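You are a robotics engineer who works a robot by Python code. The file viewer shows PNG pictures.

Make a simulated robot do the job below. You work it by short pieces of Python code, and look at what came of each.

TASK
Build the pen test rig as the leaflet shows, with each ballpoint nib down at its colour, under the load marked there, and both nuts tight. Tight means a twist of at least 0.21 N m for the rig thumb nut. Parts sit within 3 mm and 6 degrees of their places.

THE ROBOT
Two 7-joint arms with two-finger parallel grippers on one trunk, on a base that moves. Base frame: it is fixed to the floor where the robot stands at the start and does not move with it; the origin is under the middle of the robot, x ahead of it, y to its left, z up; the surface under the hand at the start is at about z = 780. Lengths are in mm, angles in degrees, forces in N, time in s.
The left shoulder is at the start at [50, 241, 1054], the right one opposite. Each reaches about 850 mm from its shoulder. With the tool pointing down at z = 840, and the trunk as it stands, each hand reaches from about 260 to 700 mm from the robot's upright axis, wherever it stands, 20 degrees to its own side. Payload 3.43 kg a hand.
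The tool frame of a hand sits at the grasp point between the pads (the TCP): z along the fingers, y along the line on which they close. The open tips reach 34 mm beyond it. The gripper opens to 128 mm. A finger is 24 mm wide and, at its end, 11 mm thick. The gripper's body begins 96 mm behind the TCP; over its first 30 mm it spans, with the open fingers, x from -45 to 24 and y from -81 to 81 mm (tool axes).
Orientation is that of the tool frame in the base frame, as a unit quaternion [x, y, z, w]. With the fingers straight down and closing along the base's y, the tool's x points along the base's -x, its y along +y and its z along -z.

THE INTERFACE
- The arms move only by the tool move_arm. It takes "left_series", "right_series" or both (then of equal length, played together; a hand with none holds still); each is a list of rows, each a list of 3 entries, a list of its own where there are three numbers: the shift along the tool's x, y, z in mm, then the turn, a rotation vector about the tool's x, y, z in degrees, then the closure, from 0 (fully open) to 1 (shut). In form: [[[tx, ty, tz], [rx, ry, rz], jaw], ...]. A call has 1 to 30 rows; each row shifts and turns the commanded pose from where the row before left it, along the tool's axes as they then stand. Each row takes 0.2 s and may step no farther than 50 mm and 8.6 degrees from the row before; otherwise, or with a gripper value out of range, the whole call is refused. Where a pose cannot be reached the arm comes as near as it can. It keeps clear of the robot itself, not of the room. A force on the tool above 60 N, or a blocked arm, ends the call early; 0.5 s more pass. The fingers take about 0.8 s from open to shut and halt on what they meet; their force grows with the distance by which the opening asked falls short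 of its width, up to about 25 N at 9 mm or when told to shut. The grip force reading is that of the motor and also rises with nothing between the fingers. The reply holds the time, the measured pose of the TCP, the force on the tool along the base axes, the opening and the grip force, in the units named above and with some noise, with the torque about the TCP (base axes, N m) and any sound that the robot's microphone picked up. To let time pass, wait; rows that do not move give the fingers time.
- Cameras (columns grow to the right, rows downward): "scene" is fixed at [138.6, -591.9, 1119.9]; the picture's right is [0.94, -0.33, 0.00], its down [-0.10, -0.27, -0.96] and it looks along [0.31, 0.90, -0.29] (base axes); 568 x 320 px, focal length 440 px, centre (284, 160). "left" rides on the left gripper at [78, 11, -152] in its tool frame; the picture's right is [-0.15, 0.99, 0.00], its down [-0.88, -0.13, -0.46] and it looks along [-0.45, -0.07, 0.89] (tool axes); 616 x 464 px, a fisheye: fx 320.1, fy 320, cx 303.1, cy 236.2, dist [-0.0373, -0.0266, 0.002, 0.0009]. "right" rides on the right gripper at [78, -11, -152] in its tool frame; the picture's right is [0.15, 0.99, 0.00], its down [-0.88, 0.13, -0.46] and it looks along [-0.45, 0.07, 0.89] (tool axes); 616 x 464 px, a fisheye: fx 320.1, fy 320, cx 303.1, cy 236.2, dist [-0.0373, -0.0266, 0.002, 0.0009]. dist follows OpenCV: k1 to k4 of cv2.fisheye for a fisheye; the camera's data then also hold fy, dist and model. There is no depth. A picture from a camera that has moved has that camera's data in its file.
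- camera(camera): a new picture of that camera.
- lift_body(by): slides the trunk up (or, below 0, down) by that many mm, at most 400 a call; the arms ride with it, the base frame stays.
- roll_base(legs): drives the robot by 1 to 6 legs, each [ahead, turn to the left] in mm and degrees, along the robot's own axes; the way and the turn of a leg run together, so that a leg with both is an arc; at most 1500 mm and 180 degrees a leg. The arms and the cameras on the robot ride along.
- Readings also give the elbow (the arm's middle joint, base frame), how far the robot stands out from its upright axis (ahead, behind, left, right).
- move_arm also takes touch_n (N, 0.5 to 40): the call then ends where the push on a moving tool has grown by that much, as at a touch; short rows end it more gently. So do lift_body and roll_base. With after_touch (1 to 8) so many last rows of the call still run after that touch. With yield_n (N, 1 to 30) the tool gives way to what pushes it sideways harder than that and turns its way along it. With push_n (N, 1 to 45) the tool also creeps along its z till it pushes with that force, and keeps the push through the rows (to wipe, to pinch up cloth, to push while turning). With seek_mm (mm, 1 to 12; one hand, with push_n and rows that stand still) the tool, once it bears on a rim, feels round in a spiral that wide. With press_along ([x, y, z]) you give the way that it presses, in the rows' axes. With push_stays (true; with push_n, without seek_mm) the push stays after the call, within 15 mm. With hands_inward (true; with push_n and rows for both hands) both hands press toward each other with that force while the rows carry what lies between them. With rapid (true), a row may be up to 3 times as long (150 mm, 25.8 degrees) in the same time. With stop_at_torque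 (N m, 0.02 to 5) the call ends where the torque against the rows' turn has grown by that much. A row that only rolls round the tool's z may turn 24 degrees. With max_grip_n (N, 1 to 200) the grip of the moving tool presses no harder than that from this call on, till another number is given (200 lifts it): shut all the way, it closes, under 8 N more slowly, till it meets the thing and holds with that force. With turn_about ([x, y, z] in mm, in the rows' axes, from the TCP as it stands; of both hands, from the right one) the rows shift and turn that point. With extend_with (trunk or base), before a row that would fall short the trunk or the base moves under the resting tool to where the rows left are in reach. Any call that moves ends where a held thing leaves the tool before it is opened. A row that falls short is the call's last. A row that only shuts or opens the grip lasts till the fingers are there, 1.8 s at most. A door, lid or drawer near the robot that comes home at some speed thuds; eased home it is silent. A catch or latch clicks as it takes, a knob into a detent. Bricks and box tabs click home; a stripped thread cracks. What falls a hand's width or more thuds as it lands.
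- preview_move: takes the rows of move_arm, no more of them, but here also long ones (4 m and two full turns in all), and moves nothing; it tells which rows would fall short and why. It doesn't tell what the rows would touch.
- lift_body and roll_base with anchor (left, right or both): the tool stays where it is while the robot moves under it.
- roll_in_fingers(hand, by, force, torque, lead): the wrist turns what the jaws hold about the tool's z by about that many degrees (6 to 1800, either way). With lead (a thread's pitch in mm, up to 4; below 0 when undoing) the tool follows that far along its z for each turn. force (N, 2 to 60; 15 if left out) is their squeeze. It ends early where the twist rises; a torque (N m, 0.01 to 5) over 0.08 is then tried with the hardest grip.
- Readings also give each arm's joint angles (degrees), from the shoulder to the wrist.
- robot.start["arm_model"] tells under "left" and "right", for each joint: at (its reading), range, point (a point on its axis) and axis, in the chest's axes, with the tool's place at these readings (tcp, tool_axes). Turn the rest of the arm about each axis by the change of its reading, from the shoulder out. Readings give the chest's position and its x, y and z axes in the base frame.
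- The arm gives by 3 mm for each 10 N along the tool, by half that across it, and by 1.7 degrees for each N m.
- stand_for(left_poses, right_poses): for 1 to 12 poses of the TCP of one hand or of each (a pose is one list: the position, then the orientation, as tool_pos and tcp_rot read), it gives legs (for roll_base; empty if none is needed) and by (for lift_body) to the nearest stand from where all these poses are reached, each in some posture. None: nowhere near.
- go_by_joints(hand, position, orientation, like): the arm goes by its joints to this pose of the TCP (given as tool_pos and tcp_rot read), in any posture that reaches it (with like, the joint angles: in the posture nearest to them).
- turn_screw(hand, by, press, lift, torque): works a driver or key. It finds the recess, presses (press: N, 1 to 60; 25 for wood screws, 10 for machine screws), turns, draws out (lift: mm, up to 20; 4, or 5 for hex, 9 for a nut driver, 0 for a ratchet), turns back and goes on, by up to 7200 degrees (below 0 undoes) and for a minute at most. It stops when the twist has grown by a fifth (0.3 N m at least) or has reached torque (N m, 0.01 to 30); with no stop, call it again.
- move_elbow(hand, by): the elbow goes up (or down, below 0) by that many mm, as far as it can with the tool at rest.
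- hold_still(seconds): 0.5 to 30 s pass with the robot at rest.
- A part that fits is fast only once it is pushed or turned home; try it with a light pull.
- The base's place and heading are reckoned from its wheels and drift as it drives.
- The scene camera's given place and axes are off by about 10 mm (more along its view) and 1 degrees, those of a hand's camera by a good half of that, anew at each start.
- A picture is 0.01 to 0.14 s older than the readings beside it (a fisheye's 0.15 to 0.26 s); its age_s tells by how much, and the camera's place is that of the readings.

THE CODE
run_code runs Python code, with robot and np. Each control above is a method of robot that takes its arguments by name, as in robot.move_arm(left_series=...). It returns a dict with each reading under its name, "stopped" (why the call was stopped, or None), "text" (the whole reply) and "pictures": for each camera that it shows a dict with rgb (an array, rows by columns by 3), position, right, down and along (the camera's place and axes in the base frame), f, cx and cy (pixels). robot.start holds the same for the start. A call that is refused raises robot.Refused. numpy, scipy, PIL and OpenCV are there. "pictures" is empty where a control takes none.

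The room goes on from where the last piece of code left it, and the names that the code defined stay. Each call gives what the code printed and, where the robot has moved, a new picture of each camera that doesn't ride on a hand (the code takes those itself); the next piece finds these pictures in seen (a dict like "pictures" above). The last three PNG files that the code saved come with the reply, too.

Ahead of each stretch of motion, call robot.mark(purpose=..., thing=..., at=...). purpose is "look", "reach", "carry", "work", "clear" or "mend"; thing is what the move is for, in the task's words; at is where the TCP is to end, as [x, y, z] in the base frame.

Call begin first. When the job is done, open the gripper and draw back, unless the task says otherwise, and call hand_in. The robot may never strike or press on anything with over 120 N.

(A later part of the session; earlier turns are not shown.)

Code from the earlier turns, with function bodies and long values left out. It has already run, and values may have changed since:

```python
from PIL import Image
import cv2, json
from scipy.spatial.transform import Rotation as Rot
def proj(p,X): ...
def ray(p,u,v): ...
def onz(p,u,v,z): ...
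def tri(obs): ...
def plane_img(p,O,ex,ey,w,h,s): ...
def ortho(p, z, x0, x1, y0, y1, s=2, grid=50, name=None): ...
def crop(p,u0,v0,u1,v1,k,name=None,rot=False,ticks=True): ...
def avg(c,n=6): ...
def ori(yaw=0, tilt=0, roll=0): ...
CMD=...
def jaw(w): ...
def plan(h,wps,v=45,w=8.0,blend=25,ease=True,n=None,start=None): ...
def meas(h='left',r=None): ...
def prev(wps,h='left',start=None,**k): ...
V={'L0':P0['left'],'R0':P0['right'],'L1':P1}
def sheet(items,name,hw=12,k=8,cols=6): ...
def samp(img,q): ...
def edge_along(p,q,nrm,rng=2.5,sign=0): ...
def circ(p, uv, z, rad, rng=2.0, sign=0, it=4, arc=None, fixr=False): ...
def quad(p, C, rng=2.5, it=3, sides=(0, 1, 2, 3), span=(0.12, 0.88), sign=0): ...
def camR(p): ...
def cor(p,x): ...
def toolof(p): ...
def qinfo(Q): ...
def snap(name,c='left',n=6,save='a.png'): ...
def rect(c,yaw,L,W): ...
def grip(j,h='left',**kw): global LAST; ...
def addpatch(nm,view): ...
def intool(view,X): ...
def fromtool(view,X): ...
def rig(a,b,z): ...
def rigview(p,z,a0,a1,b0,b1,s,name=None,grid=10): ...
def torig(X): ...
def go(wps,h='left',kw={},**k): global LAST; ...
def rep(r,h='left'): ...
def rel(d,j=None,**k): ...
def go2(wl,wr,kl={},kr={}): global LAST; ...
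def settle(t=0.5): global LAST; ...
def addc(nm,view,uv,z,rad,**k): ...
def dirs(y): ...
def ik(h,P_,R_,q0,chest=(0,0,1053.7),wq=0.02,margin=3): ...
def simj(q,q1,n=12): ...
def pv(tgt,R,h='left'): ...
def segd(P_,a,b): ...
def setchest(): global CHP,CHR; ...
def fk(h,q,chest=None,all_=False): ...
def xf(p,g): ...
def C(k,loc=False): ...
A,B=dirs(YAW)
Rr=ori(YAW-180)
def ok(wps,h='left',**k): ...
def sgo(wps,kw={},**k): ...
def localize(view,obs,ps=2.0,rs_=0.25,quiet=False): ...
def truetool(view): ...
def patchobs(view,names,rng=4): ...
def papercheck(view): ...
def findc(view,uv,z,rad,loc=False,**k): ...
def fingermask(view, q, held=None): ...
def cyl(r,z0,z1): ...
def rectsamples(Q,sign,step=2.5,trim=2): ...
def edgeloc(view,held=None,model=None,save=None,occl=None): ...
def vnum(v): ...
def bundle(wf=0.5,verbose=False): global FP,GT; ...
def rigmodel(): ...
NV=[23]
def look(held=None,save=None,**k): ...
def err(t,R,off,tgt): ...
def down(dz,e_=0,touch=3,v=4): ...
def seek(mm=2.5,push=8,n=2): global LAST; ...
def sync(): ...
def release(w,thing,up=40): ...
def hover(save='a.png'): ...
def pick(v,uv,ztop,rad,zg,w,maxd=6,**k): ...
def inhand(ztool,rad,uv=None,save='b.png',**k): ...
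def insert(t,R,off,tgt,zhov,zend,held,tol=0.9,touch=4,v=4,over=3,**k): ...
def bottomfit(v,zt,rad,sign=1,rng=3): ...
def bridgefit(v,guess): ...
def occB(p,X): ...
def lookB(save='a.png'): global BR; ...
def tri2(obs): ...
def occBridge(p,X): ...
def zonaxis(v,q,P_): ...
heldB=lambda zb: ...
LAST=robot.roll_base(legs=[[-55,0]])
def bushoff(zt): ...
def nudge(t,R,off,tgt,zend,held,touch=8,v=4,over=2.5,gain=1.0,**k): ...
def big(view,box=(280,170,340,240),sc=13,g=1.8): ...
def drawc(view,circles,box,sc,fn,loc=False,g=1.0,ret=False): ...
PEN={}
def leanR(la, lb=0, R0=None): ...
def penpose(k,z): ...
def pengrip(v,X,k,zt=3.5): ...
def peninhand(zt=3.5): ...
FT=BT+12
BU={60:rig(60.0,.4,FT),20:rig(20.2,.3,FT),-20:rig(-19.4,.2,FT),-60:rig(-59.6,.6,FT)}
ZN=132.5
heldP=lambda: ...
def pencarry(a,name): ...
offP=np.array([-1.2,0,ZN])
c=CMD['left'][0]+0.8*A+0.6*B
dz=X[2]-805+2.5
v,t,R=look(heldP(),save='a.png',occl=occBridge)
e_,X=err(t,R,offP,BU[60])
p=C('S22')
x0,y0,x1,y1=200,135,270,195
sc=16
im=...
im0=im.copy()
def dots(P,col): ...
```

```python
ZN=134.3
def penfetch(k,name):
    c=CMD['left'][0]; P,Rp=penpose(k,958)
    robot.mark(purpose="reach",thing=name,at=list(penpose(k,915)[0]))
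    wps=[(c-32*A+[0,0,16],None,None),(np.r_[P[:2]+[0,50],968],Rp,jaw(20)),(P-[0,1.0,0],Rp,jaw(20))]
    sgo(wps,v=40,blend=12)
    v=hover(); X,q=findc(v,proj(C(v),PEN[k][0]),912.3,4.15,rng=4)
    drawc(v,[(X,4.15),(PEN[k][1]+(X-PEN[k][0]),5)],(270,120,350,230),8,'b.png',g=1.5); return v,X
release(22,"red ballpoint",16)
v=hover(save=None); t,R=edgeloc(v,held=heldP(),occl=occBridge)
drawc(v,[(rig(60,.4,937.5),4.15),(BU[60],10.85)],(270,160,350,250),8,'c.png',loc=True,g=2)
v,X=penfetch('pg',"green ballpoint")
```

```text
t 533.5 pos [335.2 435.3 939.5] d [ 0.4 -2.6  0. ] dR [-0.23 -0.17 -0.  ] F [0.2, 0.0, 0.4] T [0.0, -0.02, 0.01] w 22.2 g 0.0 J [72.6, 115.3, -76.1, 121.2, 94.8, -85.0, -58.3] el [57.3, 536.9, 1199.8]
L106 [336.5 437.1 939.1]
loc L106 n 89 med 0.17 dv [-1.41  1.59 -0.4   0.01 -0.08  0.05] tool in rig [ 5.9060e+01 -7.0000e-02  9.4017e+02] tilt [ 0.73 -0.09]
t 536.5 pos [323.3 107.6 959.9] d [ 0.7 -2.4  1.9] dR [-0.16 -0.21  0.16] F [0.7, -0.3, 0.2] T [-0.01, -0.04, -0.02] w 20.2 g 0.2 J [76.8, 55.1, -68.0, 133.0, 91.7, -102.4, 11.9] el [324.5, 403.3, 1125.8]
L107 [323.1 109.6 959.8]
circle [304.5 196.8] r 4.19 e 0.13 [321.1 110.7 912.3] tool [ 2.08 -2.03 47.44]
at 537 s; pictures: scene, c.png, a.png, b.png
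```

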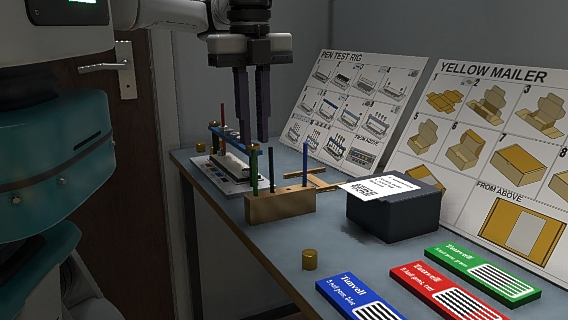

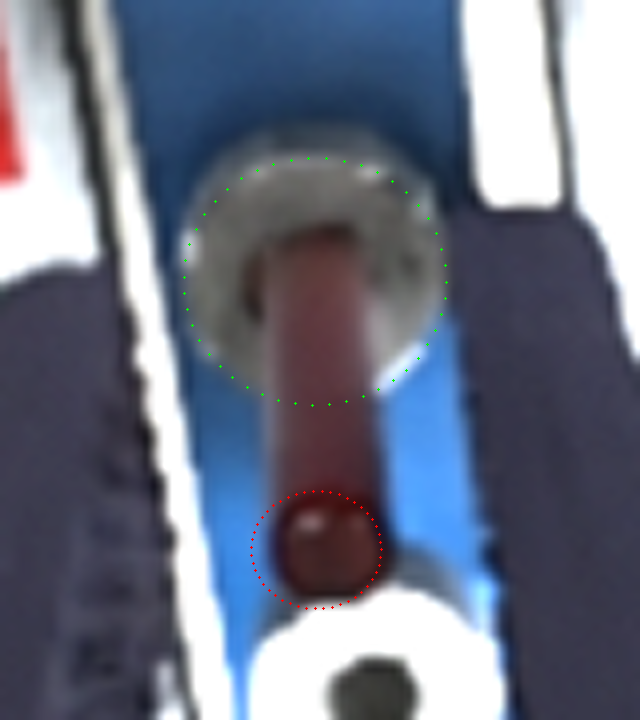

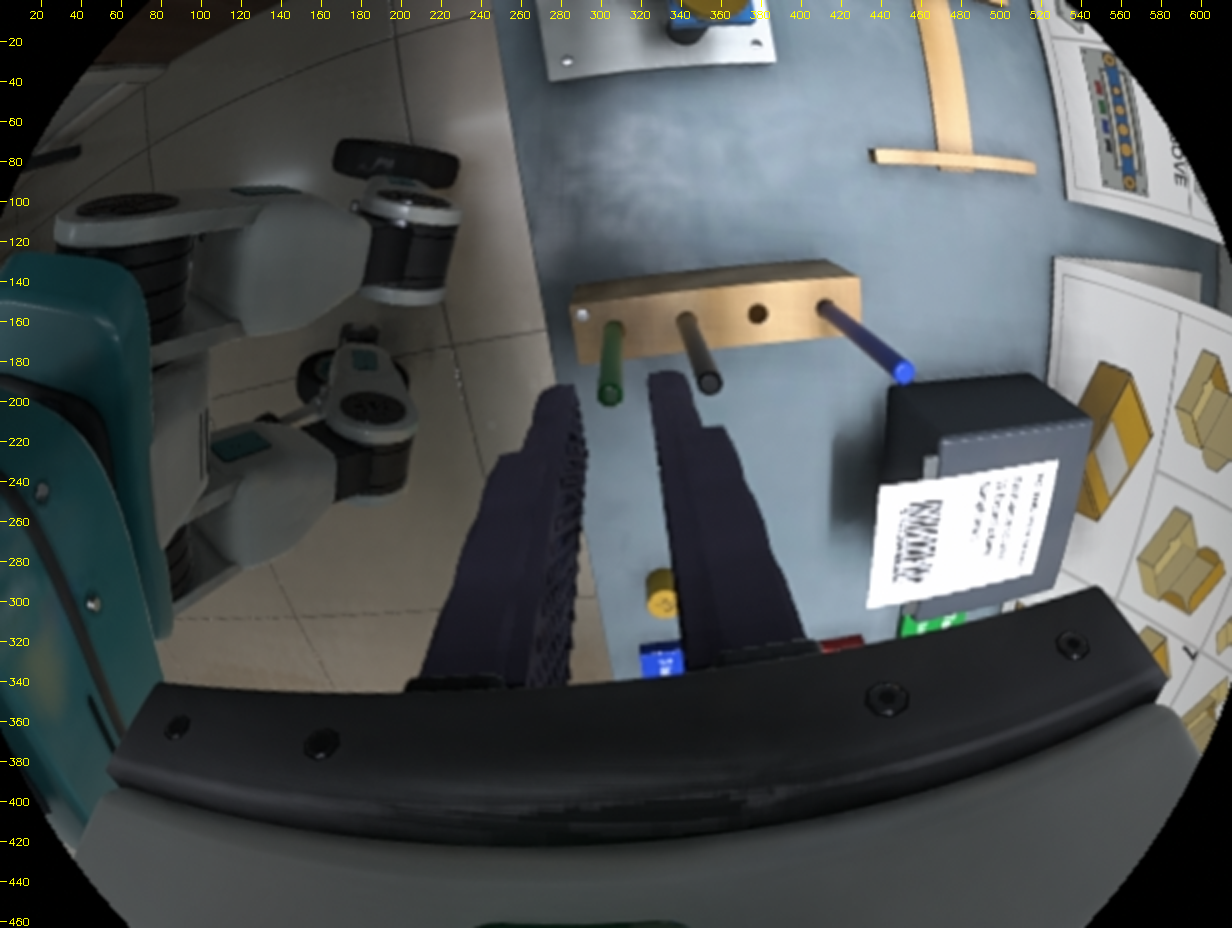

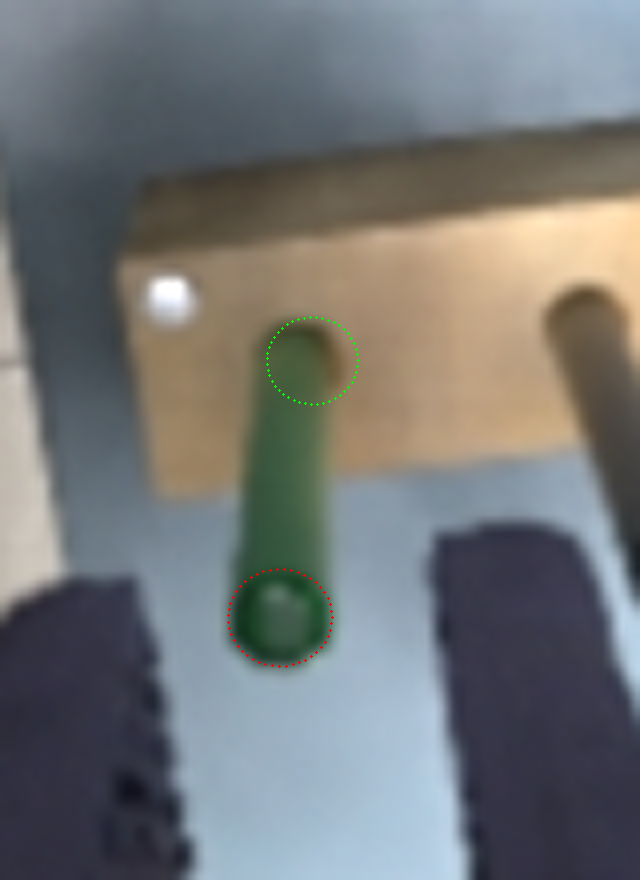

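```python
T_,H_,ln=PEN['pg']; PEN['pg']=(T_,H_-1.3*B,ln)
robot.mark(purpose="reach",thing="green ballpoint",at=list(penpose('pg',915.8)[0]))
pengrip(v,X,'pg')
v=peninhand(); t,R=toolof(V[v]); zgr=t[2]; ZN=zgr-780.3; print('ZN',ZN)
drawc(v,[(t+R.apply([0,0,t[2]-912.3]),4.15),(t+R.apply([0,0,t[2]-830.5]),4.15)],(270,150,350,260),6,'c.png',g=2)
def pencarry(a,name):
    h=BU[a]; c=CMD['left'][0]; up=-CMD['left'][1].apply([0,0,1])
    robot.mark(purpose="carry",thing=name,at=[h[0],h[1],805.5+ZN])
    wps=[(c+up*85,None),(np.r_[c[:2]+[-3 if c[0]>345 else 3,55],1040],Rr),(rig(a-30,1,1040),Rr),(np.r_[h[:2],FT+ZN+7],Rr)]
    sgo(wps,v=36,blend=22)
    v,t,R=look(heldP(),save='a.png',occl=occBridge); e_,X=err(t,R,[0,0,ZN],h)
    drawc(v,[(h,4.7),(t+R.apply([0,0,ZN]),.5),(t+R.apply([0,0,ZN-20]),4.15),(h,10.85)],(285,135,335,195),14,'b.png',loc=True,g=1.3)
    return v,t,R
v,t,R=pencarry(20,"green ballpoint")
```

```text
corr [ 2.08 -0.53  0.  ]
t 538.4 pos [323.9 108.4 914.2] d [ 2.  -3.   0.2] dR [-0.33 -0.05  0.24] F [-0.5, -0.2, 0.4] T [-0.04, 0.0, 0.0] w 18.3 g 0.0 J [70.9, 56.0, -71.7, 133.1, 83.7, -98.0, 10.2] el [319.6, 408.6, 1107.6]
t 539.4 pos [323.8 108.4 914.2] d [ 1.9 -3.   0.2] dR [-0.33 -0.05  0.24] F [0.2, -0.4, -0.7] T [0.0, -0.01, -0.02] w 7.1 g 24.8 J [70.9, 56.0, -71.7, 133.2, 83.7, -98.0, 10.2] el [319.6, 408.6, 1107.6]
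L108 [323.4 109.8 914.7] [308.4 229.3]
ZN 134.43682173691946
t 543.0 pos [ 342.5  394.8 1025.4] d [ 2.4 -2.6 -1.2] dR [-0.16 -0.01 -0.  ] F [0.1, 0.1, 0.2] T [0.02, -0.02, -0.01] w 7.1 g 24.6 J [81.4, 108.1, -63.3, 121.6, 102.5, -104.1, -49.0] el [90.4, 539.2, 1181.3]
loc L109 n 179 med 0.14 dv [-0.91  0.84  0.34  0.01 -0.07  0.05] tool in rig [  17.62    1.17 1026.33] tilt [-0.13 -0.06]
  part at [ 17.31   1.03 891.89] err a,b 2.89 -0.73
at 543 s; pictures: scene, c.png, a.png, b.png
```

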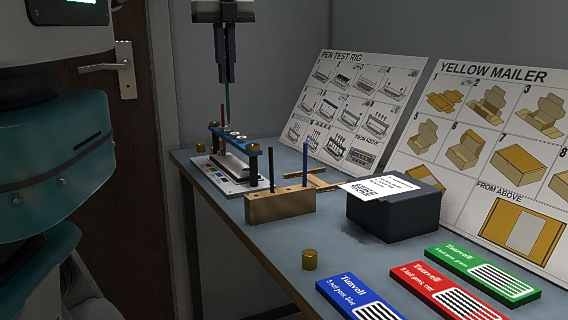

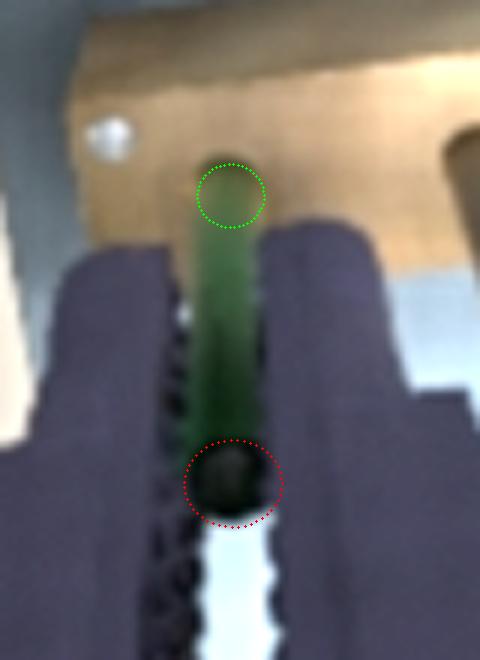

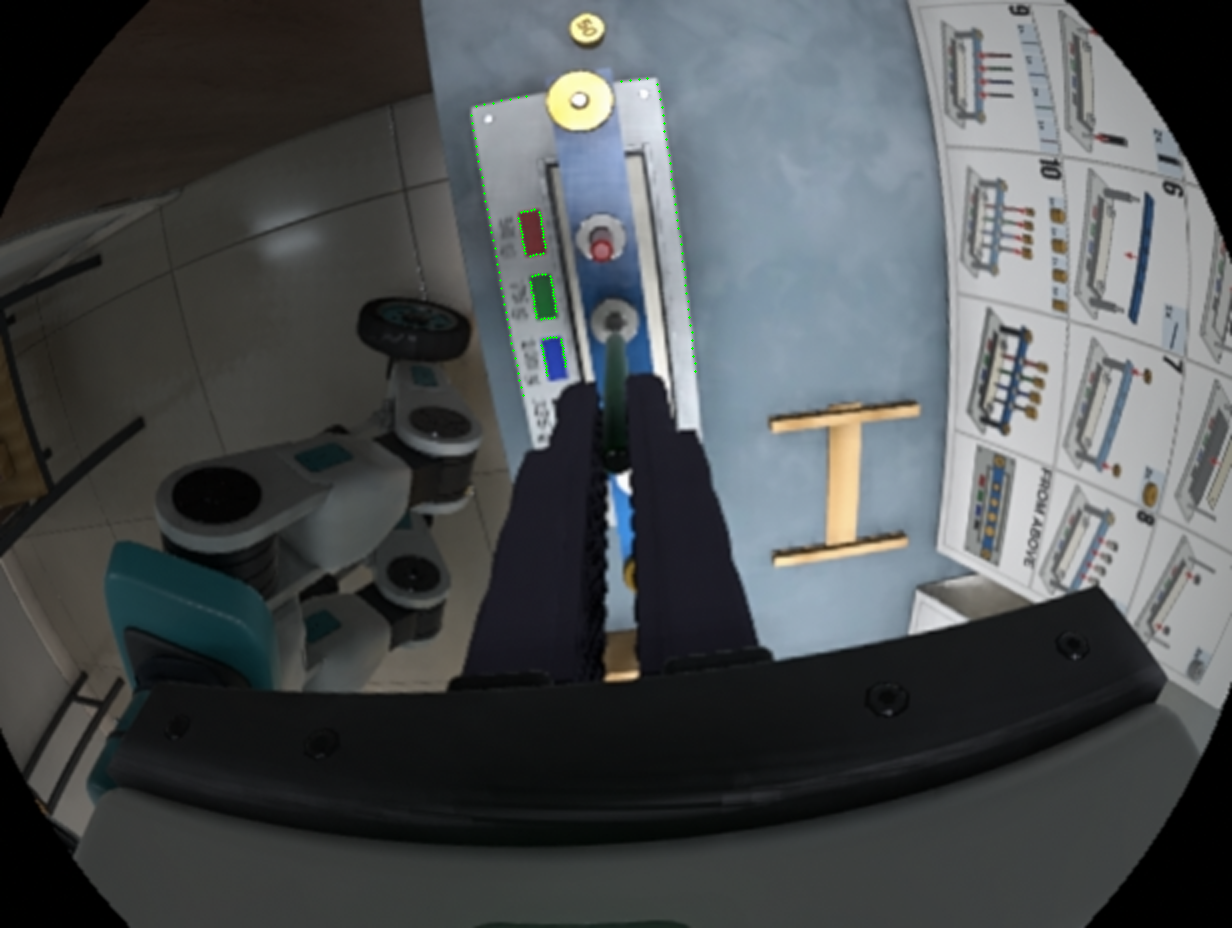

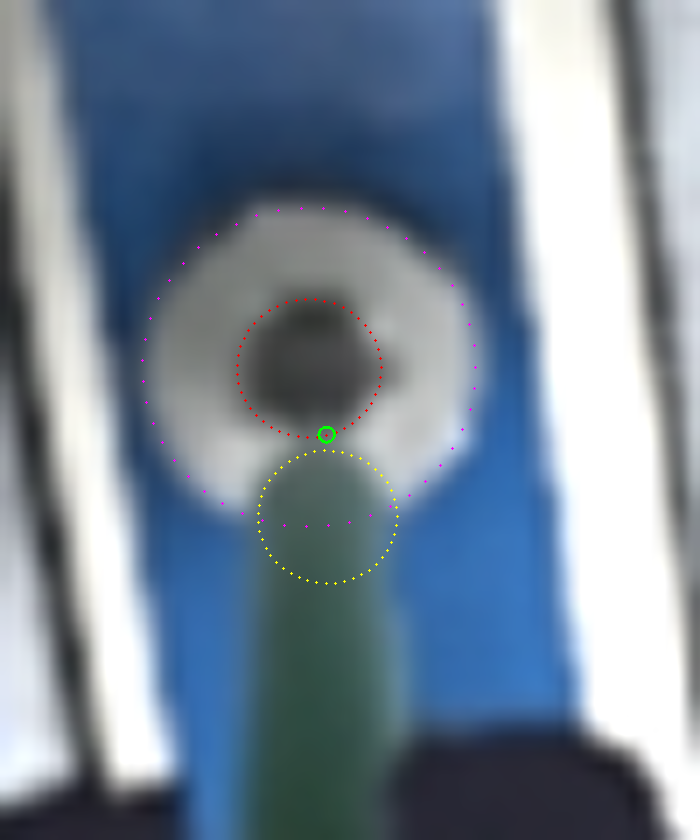

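```python
def penset(t,R,offP,a):
    e_,X=err(t,R,offP,BU[a]); c=CMD['left'][0]+e_; dz=X[2]-805.5+2.5
    go([(c-[0,0,3],None),(c-[0,0,dz],None)],v=5,blend=0,ease=False,kw=dict(touch_n=4))
    v,t,R=look(heldP(),save='a.png',occl=occBridge); e_,X=err(t,R,offP,BU[a]); print(LAST['left_mean force']); return t,R,X
t,R,X=penset(t,R,np.array([0.5,-0.3,ZN]),20)
```

```text
part at [1.7810e+01 7.3000e-01 8.9189e+02] err a,b 2.39 -0.43
t 547.8 pos [339.8 398.2 940. ] d [ 0.5 -1.5  0. ] dR [-0.16 -0.01 -0.  ] F [0.3, 0.3, 0.6] T [0.03, -0.01, 0.0] w 7.1 g 24.8 J [78.9, 111.1, -79.6, 124.8, 93.5, -87.6, -50.7] el [76.7, 541.7, 1188.2]
  | stopped in row 18 (left hand): the force on the tool changed by as much as was asked; the commanded pose now lies on the row's line, as far along as the tool got
loc L110 n 149 med 0.14 dv [-2.02  1.37  0.28  0.06 -0.02 -0.08] tool in rig [ 2.0820e+01 -2.1000e-01  9.4092e+02] tilt [-0.21 -0.01]
  part at [ 2.0840e+01 -5.4000e-01  8.0648e+02] err a,b -0.64 0.84
[0.15, 0.19, 0.11]
at 548 s; pictures: scene, a.png
```

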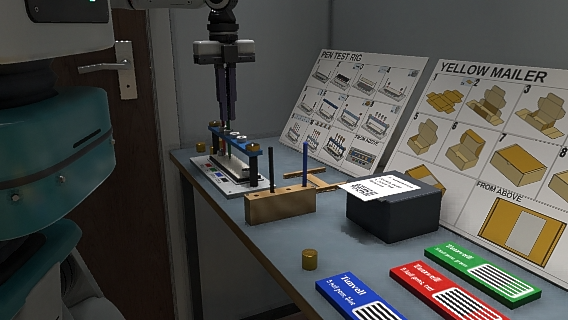

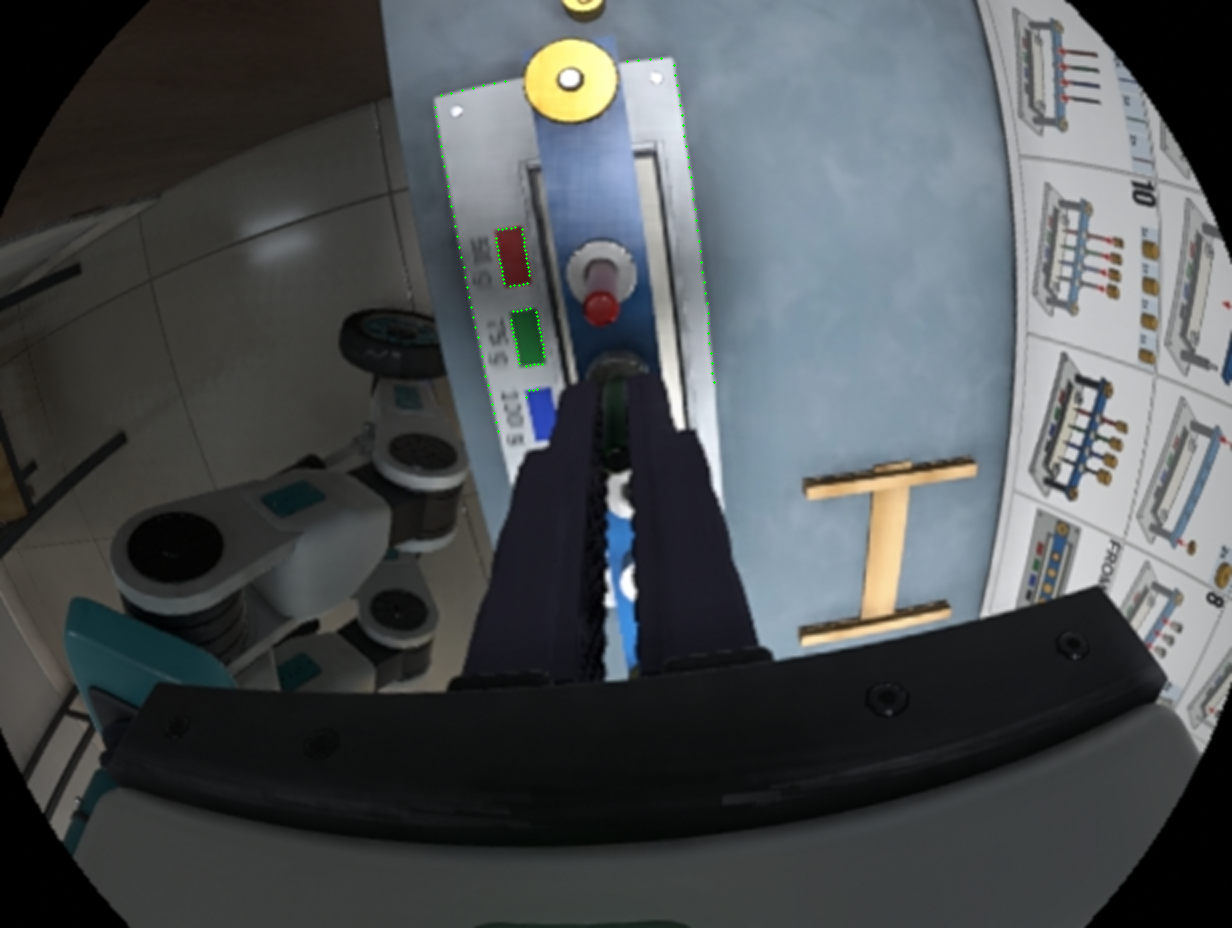

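```python
release(22,"green ballpoint",16)
v,X=penfetch('pb',"blue ballpoint")
```

```text
t 549.1 pos [339.8 398.2 940.1] d [ 0.5 -1.5  0.1] dR [-0.16 -0.01 -0.  ] F [-0.1, -1.0, -0.1] T [-0.03, -0.03, -0.01] w 22.3 g 0.1 J [78.9, 111.1, -79.6, 124.8, 93.5, -87.6, -50.7] el [78.4, 540.5, 1186.5]
t 551.6 pos [421.7 115.3 961. ] d [ 1.8 -2.4  3. ] dR [-0.31 -0.24 -0.  ] F [-0.6, 0.2, -0.5] T [0.0, 0.03, 0.0] w 20.0 g 0.0 J [82.3, 53.4, -74.6, 112.8, 89.0, -100.9, -6.0] el [333.3, 395.3, 1145.6]
L111 [421.7 117.  960.1]
circle [307.9 196. ] r 4.12 e 0.1 [421.66 119.85 912.3 ] tool [ 2.2   0.13 47.79]
at 552 s; pictures: scene, a.png, b.png
```

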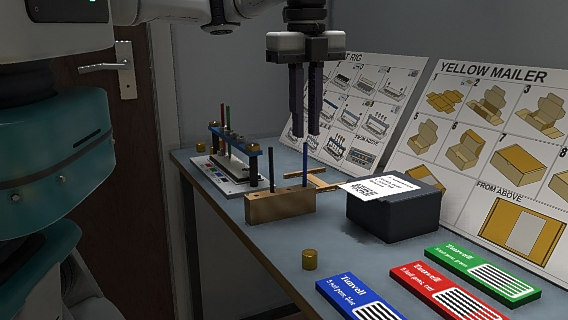

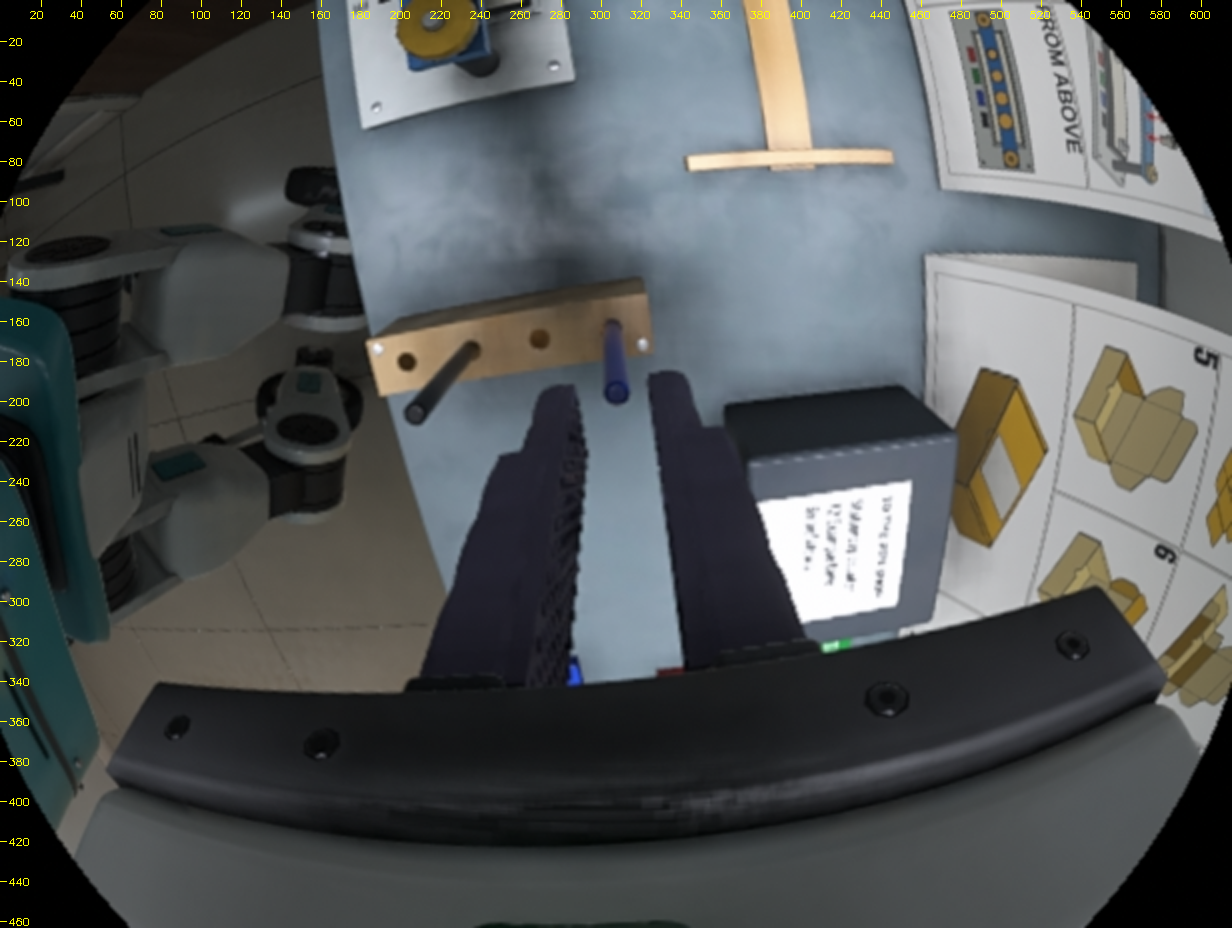

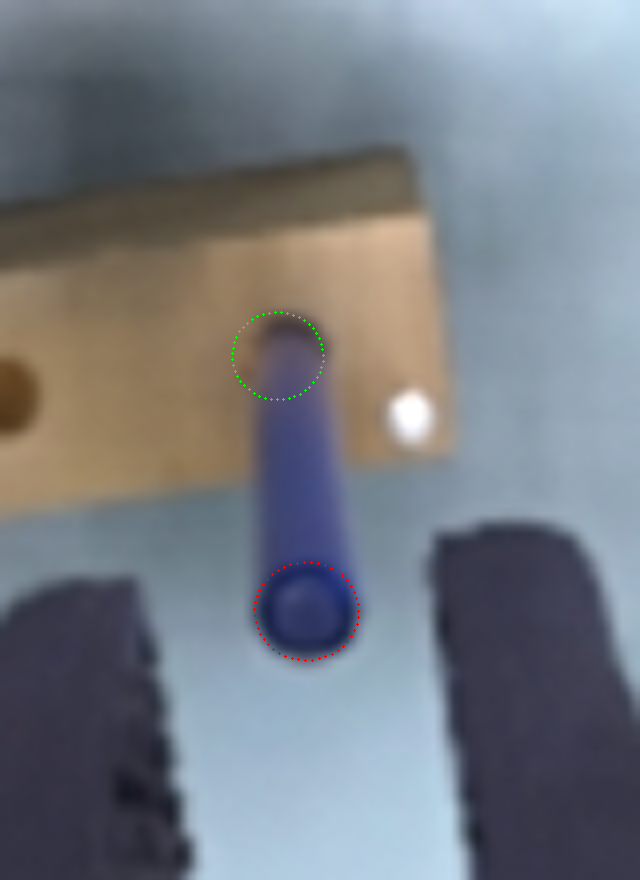

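```python
T_,H_,ln=PEN['pb']; PEN['pb']=(T_,H_+1.0*B,ln)
robot.mark(purpose="reach",thing="blue ballpoint",at=list(penpose('pb',915.8)[0]))
pengrip(v,X,'pb')
v=peninhand(); t,R=toolof(V[v]); zgr=t[2]; ZN=zgr-779.8; print('ZN',ZN)
drawc(v,[(t+R.apply([0,0,t[2]-912.3]),4.15),(t+R.apply([0,0,t[2]-830.5]),4.15)],(270,150,350,260),6,'c.png',g=2)
def pencarry(a,name):
    h=BU[a]; c=CMD['left'][0]; up=-CMD['left'][1].apply([0,0,1])
    robot.mark(purpose="carry",thing=name,at=[h[0],h[1],805.5+ZN])
    wps=[(c+up*85,None),(np.r_[c[:2]+[-8 if c[0]>400 else 0,55],1040],Rr),(rig(a-30,5 if c[0]>400 else 1,1040),Rr),(np.r_[(h+1.8*A)[:2],FT+ZN+7],Rr)]
    sgo(wps,v=36,blend=22)
    v,t,R=look(heldP(),save='a.png',occl=occBridge); e_,X=err(t,R,[0,0,ZN],h)
    drawc(v,[(h,4.7),(t+R.apply([0,0,ZN]),.5),(t+R.apply([0,0,ZN-20]),4.15),(h,10.85)],(285,135,335,195),14,'b.png',loc=True,g=1.3)
    return v,t,R
v,t,R=pencarry(-20,"blue ballpoint")
```

```text
corr [ 2.2  -1.02  0.  ]
t 553.3 pos [420.5 117.9 915.2] d [ 1.9 -2.6  1.5] dR [-0.24 -0.16 -0.  ] F [-0.2, -0.5, 0.4] T [0.02, 0.01, -0.03] w 18.2 g 0.0 J [77.0, 54.5, -76.9, 113.5, 83.9, -95.9, -6.8] el [325.7, 401.1, 1126.5]
t 554.1 pos [420.6 117.7 915.2] d [ 2.  -2.8  1.5] dR [-0.25  0.   -0.  ] F [-0.4, -0.3, 0.4] T [-0.03, 0.1, 0.03] w 7.3 g 24.8 J [77.0, 54.4, -76.9, 113.4, 84.0, -95.9, -6.9] el [325.7, 401.1, 1126.5]
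L112 [419.9 121.6 914.7] [308.4 229.3]
ZN 134.89471515803393
t 557.4 pos [ 346.8  355.3 1028.5] d [ 2.1 -4.6  1.4] dR [-0.3  -0.34 -0.  ] F [-0.9, 1.2, 0.0] T [-0.02, 0.0, -0.02] w 7.3 g 25.4 J [85.1, 102.3, -65.0, 124.9, 102.8, -105.5, -40.1] el [120.4, 536.9, 1177.7]
loc L113 n 230 med 0.13 dv [-1.53  1.29 -1.37  0.04 -0.04 -0.07] tool in rig [-2.11600e+01  8.40000e-01  1.02856e+03] tilt [-0.17  0.13]
  part at [-21.55   1.14 893.67] err a,b 2.15 -0.94
at 558 s; pictures: scene, c.png, a.png, b.png
```

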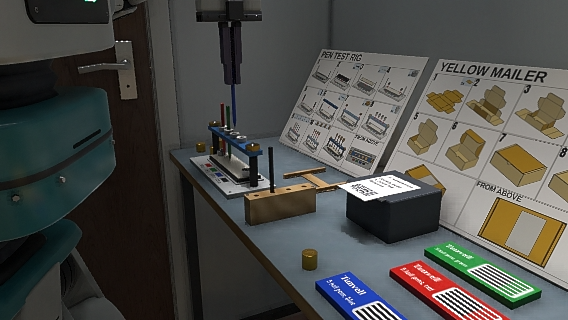

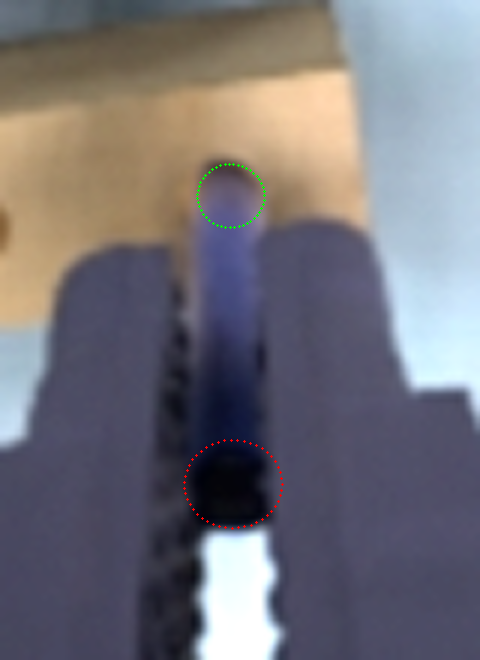

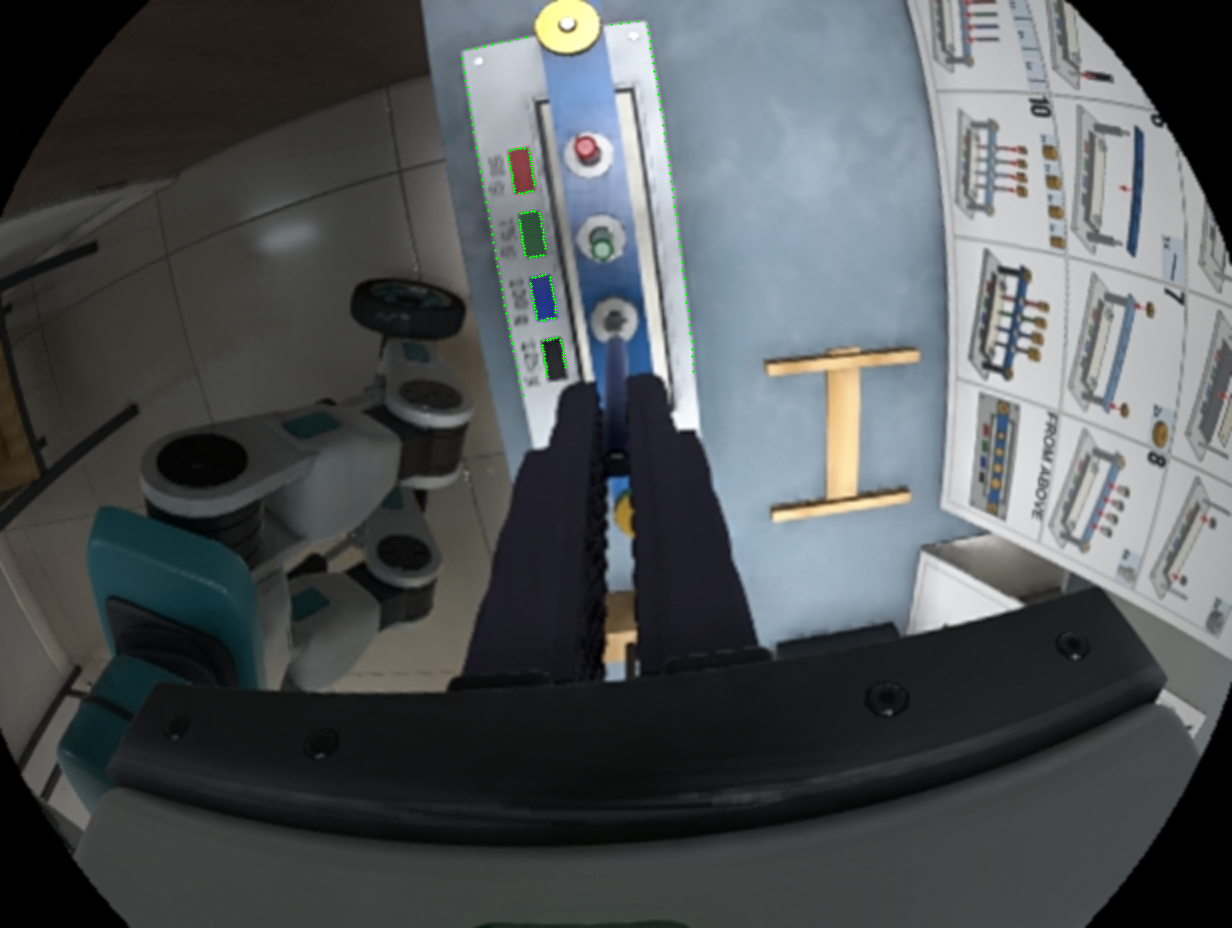

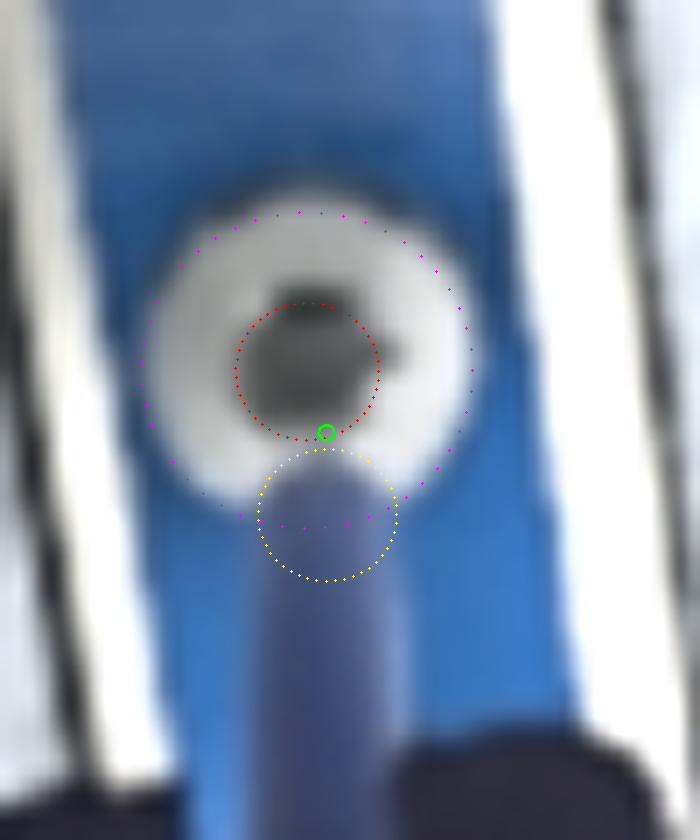

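```python
BU[-20]=rig(-19.1,.3,FT)
t,R,X=penset(t,R,np.array([-0.4,-0.3,ZN]),-20)
if abs(X[2]-806)<2:
    release(22,"blue ballpoint",16)
    v,X=penfetch('pk',"black ballpoint")
```

```text
part at [-2.1950e+01  8.4000e-01  8.9367e+02] err a,b 2.85 -0.54
t 562.5 pos [344.9 361.2 940.9] d [ 1.1 -1.4  0. ] dR [-0.23 -0.26  0.16] F [1.5, -1.3, 0.0] T [-0.04, -0.01, -0.01] w 7.3 g 25.4 J [79.2, 106.1, -78.6, 128.1, 93.0, -88.6, -42.5] el [100.3, 539.7, 1180.3]
  | stopped in row 19 (left hand): the force on the tool changed by as much as was asked; the commanded pose now lies on the row's line, as far along as the tool got
loc L114 n 190 med 0.13 dv [-2.42  1.74  0.2   0.09 -0.04 -0.03] tool in rig [-1.6720e+01 -2.5000e-01  9.4134e+02] tilt [-0.22  0.22]
  part at [-1.7650e+01 -3.0000e-02  8.0645e+02] err a,b -1.45 0.33
[0.08, -0.93, 0.65]
t 563.7 pos [346.  359.  940.6] d [ 2.2 -3.6 -0.3] dR [-0.4  -0.11  0.16] F [-0.9, -0.1, -0.3] T [0.0, -0.02, 0.03] w 22.2 g 0.0 J [79.2, 106.2, -78.6, 127.9, 93.1, -88.6, -42.7] el [100.3, 539.7, 1180.3]
t 565.9 pos [355.4 110.3 958.9] d [ 0.8 -3.5  0.9] dR [-0.42 -0.23  0.32] F [0.1, -0.6, 0.7] T [0.02, 0.01, 0.01] w 19.9 g 0.1 J [82.7, 56.7, -75.3, 126.9, 91.8, -98.2, 5.2] el [323.2, 410.1, 1144.2]
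L115 [358.3 112.4 957.8]
circle [303.  195.9] r 4.09 e 0.13 [355.34 114.69 912.3 ] tool [ 3.5  -2.79 45.46]
at 566 s; pictures: scene, a.png, b.png
```

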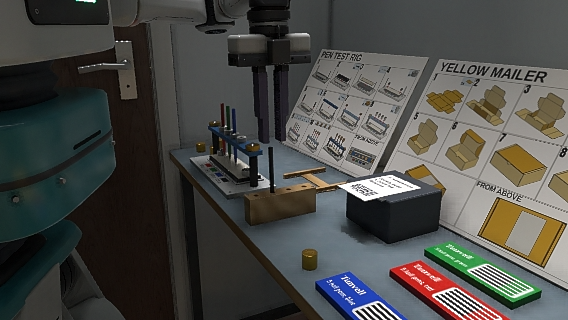

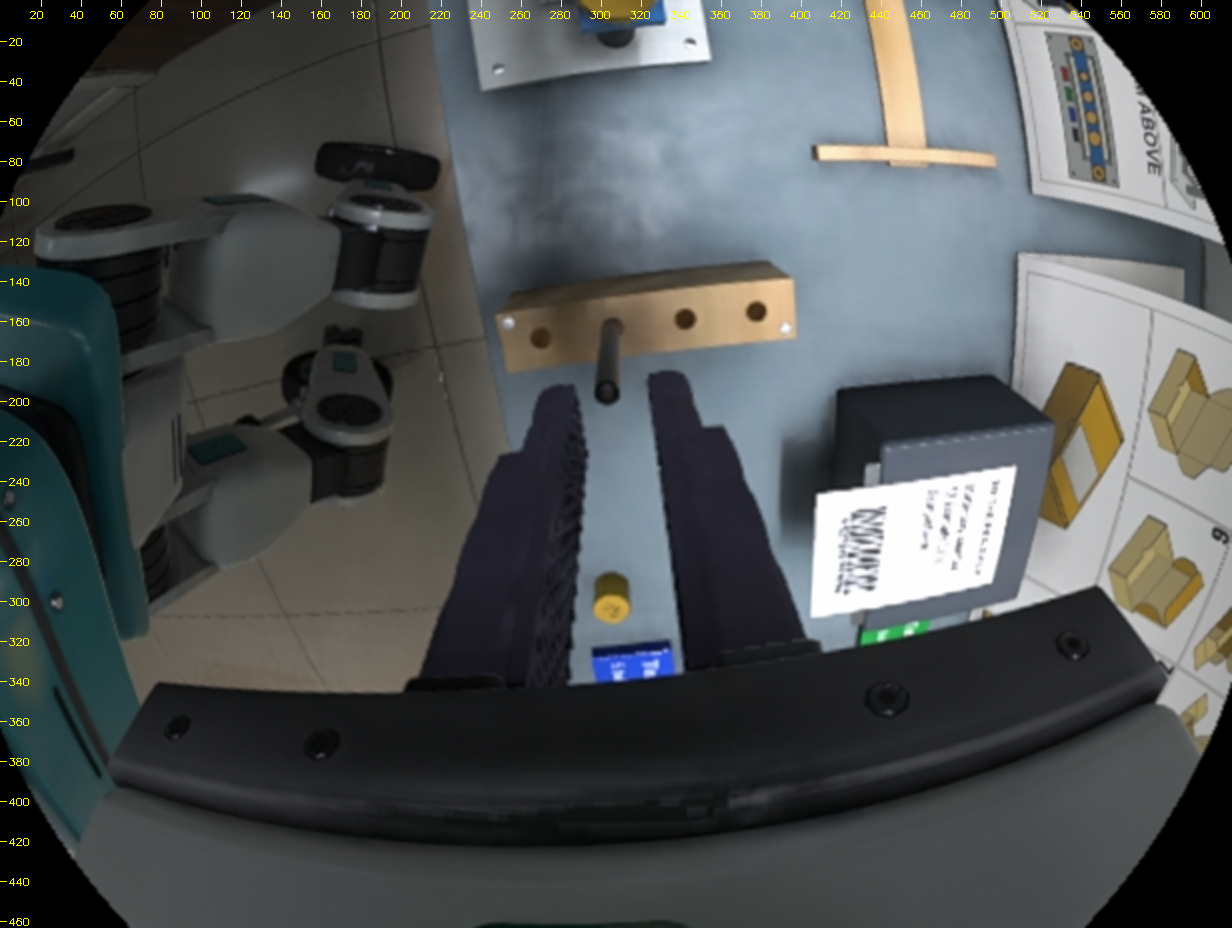

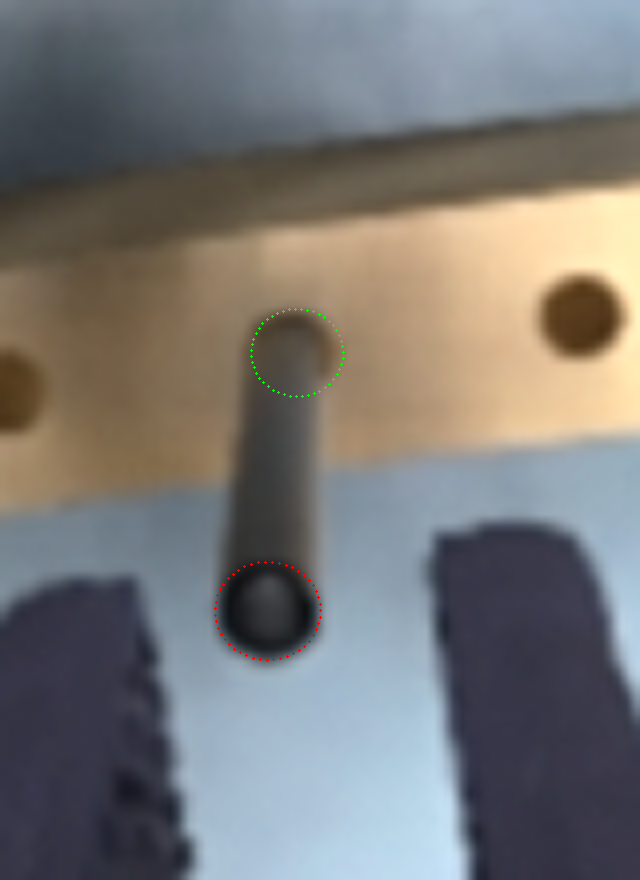

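```python
T_,H_,ln=PEN['pk']; PEN['pk']=(T_,H_-0.6*B,ln)
CMD['left'][0]=CMD['left'][0]+[1.2,-2.8,0.8]
robot.mark(purpose="reach",thing="black ballpoint",at=list(penpose('pk',915.8)[0]))
pengrip(v,X,'pk')
v=peninhand(); t,R=toolof(V[v]); zgr=t[2]; ZN=zgr-779.5; print('ZN',ZN)
drawc(v,[(t+R.apply([0,0,t[2]-912.3]),4.15),(t+R.apply([0,0,t[2]-830.5]),4.15)],(270,150,350,260),6,'c.png',g=2)
def pencarry(a,name):
    h=BU[a]; c=CMD['left'][0]; up=-CMD['left'][1].apply([0,0,1])
    robot.mark(purpose="carry",thing=name,at=[h[0],h[1],805.5+ZN])
    wps=[(c+up*85,None),(np.r_[c[:2]+[0,55],1040],Rr),(rig(a-30,1,1040),Rr),(np.r_[(h+.5*A)[:2],FT+ZN+7],Rr)]
    sgo(wps,v=36,blend=22)
    v,t,R=look(heldP(),save='a.png',occl=occBridge); e_,X=err(t,R,[0,0,ZN],h)
    drawc(v,[(h,4.7),(t+R.apply([0,0,ZN]),.5),(t+R.apply([0,0,ZN-20]),4.15),(h,10.85)],(285,135,335,195),14,'b.png',loc=True,g=1.3)
    return v,t,R
v,t,R=pencarry(-60,"black ballpoint")
```

```text
corr [ 3.5  -1.35  0.  ]
t 567.7 pos [355.5 114.6 917.2] d [1.5 0.7 0.4] dR [ 0.06 -0.2   0.16] F [-0.5, -0.3, -0.2] T [-0.03, 0.0, -0.02] w 18.0 g 0.0 J [77.7, 57.5, -78.4, 127.7, 85.2, -94.3, 4.7] el [318.4, 411.1, 1130.3]
t 568.5 pos [355.5 114.9 917.2] d [1.5 1.  0.4] dR [-0.52  0.01  0.07] F [0.3, -0.5, -0.7] T [-0.01, -0.01, -0.01] w 6.9 g 24.8 J [77.5, 58.0, -78.2, 127.8, 85.4, -93.9, 4.3] el [315.9, 413.1, 1127.4]
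L116 [355.6 116.  916.7] [308.4 229.3]
ZN 137.2485761063416
t 571.5 pos [ 350.4  319.4 1028.4] d [ 0.1  0.7 -1. ] dR [-0.17  0.15  0.16] F [0.7, 0.0, -1.1] T [0.02, 0.0, -0.02] w 6.9 g 24.9 J [84.9, 95.9, -63.5, 126.5, 103.8, -106.6, -31.9] el [153.1, 526.6, 1175.3]
loc L117 n 235 med 0.15 dv [-0.77  1.09 -0.41  0.03 -0.04 -0.02] tool in rig [ -57.16   -1.14 1029.01] tilt [-0.13 -0.07]
  part at [-57.48  -1.31 891.76] err a,b -2.12 1.91
at 572 s; pictures: scene, c.png, a.png, b.png
```

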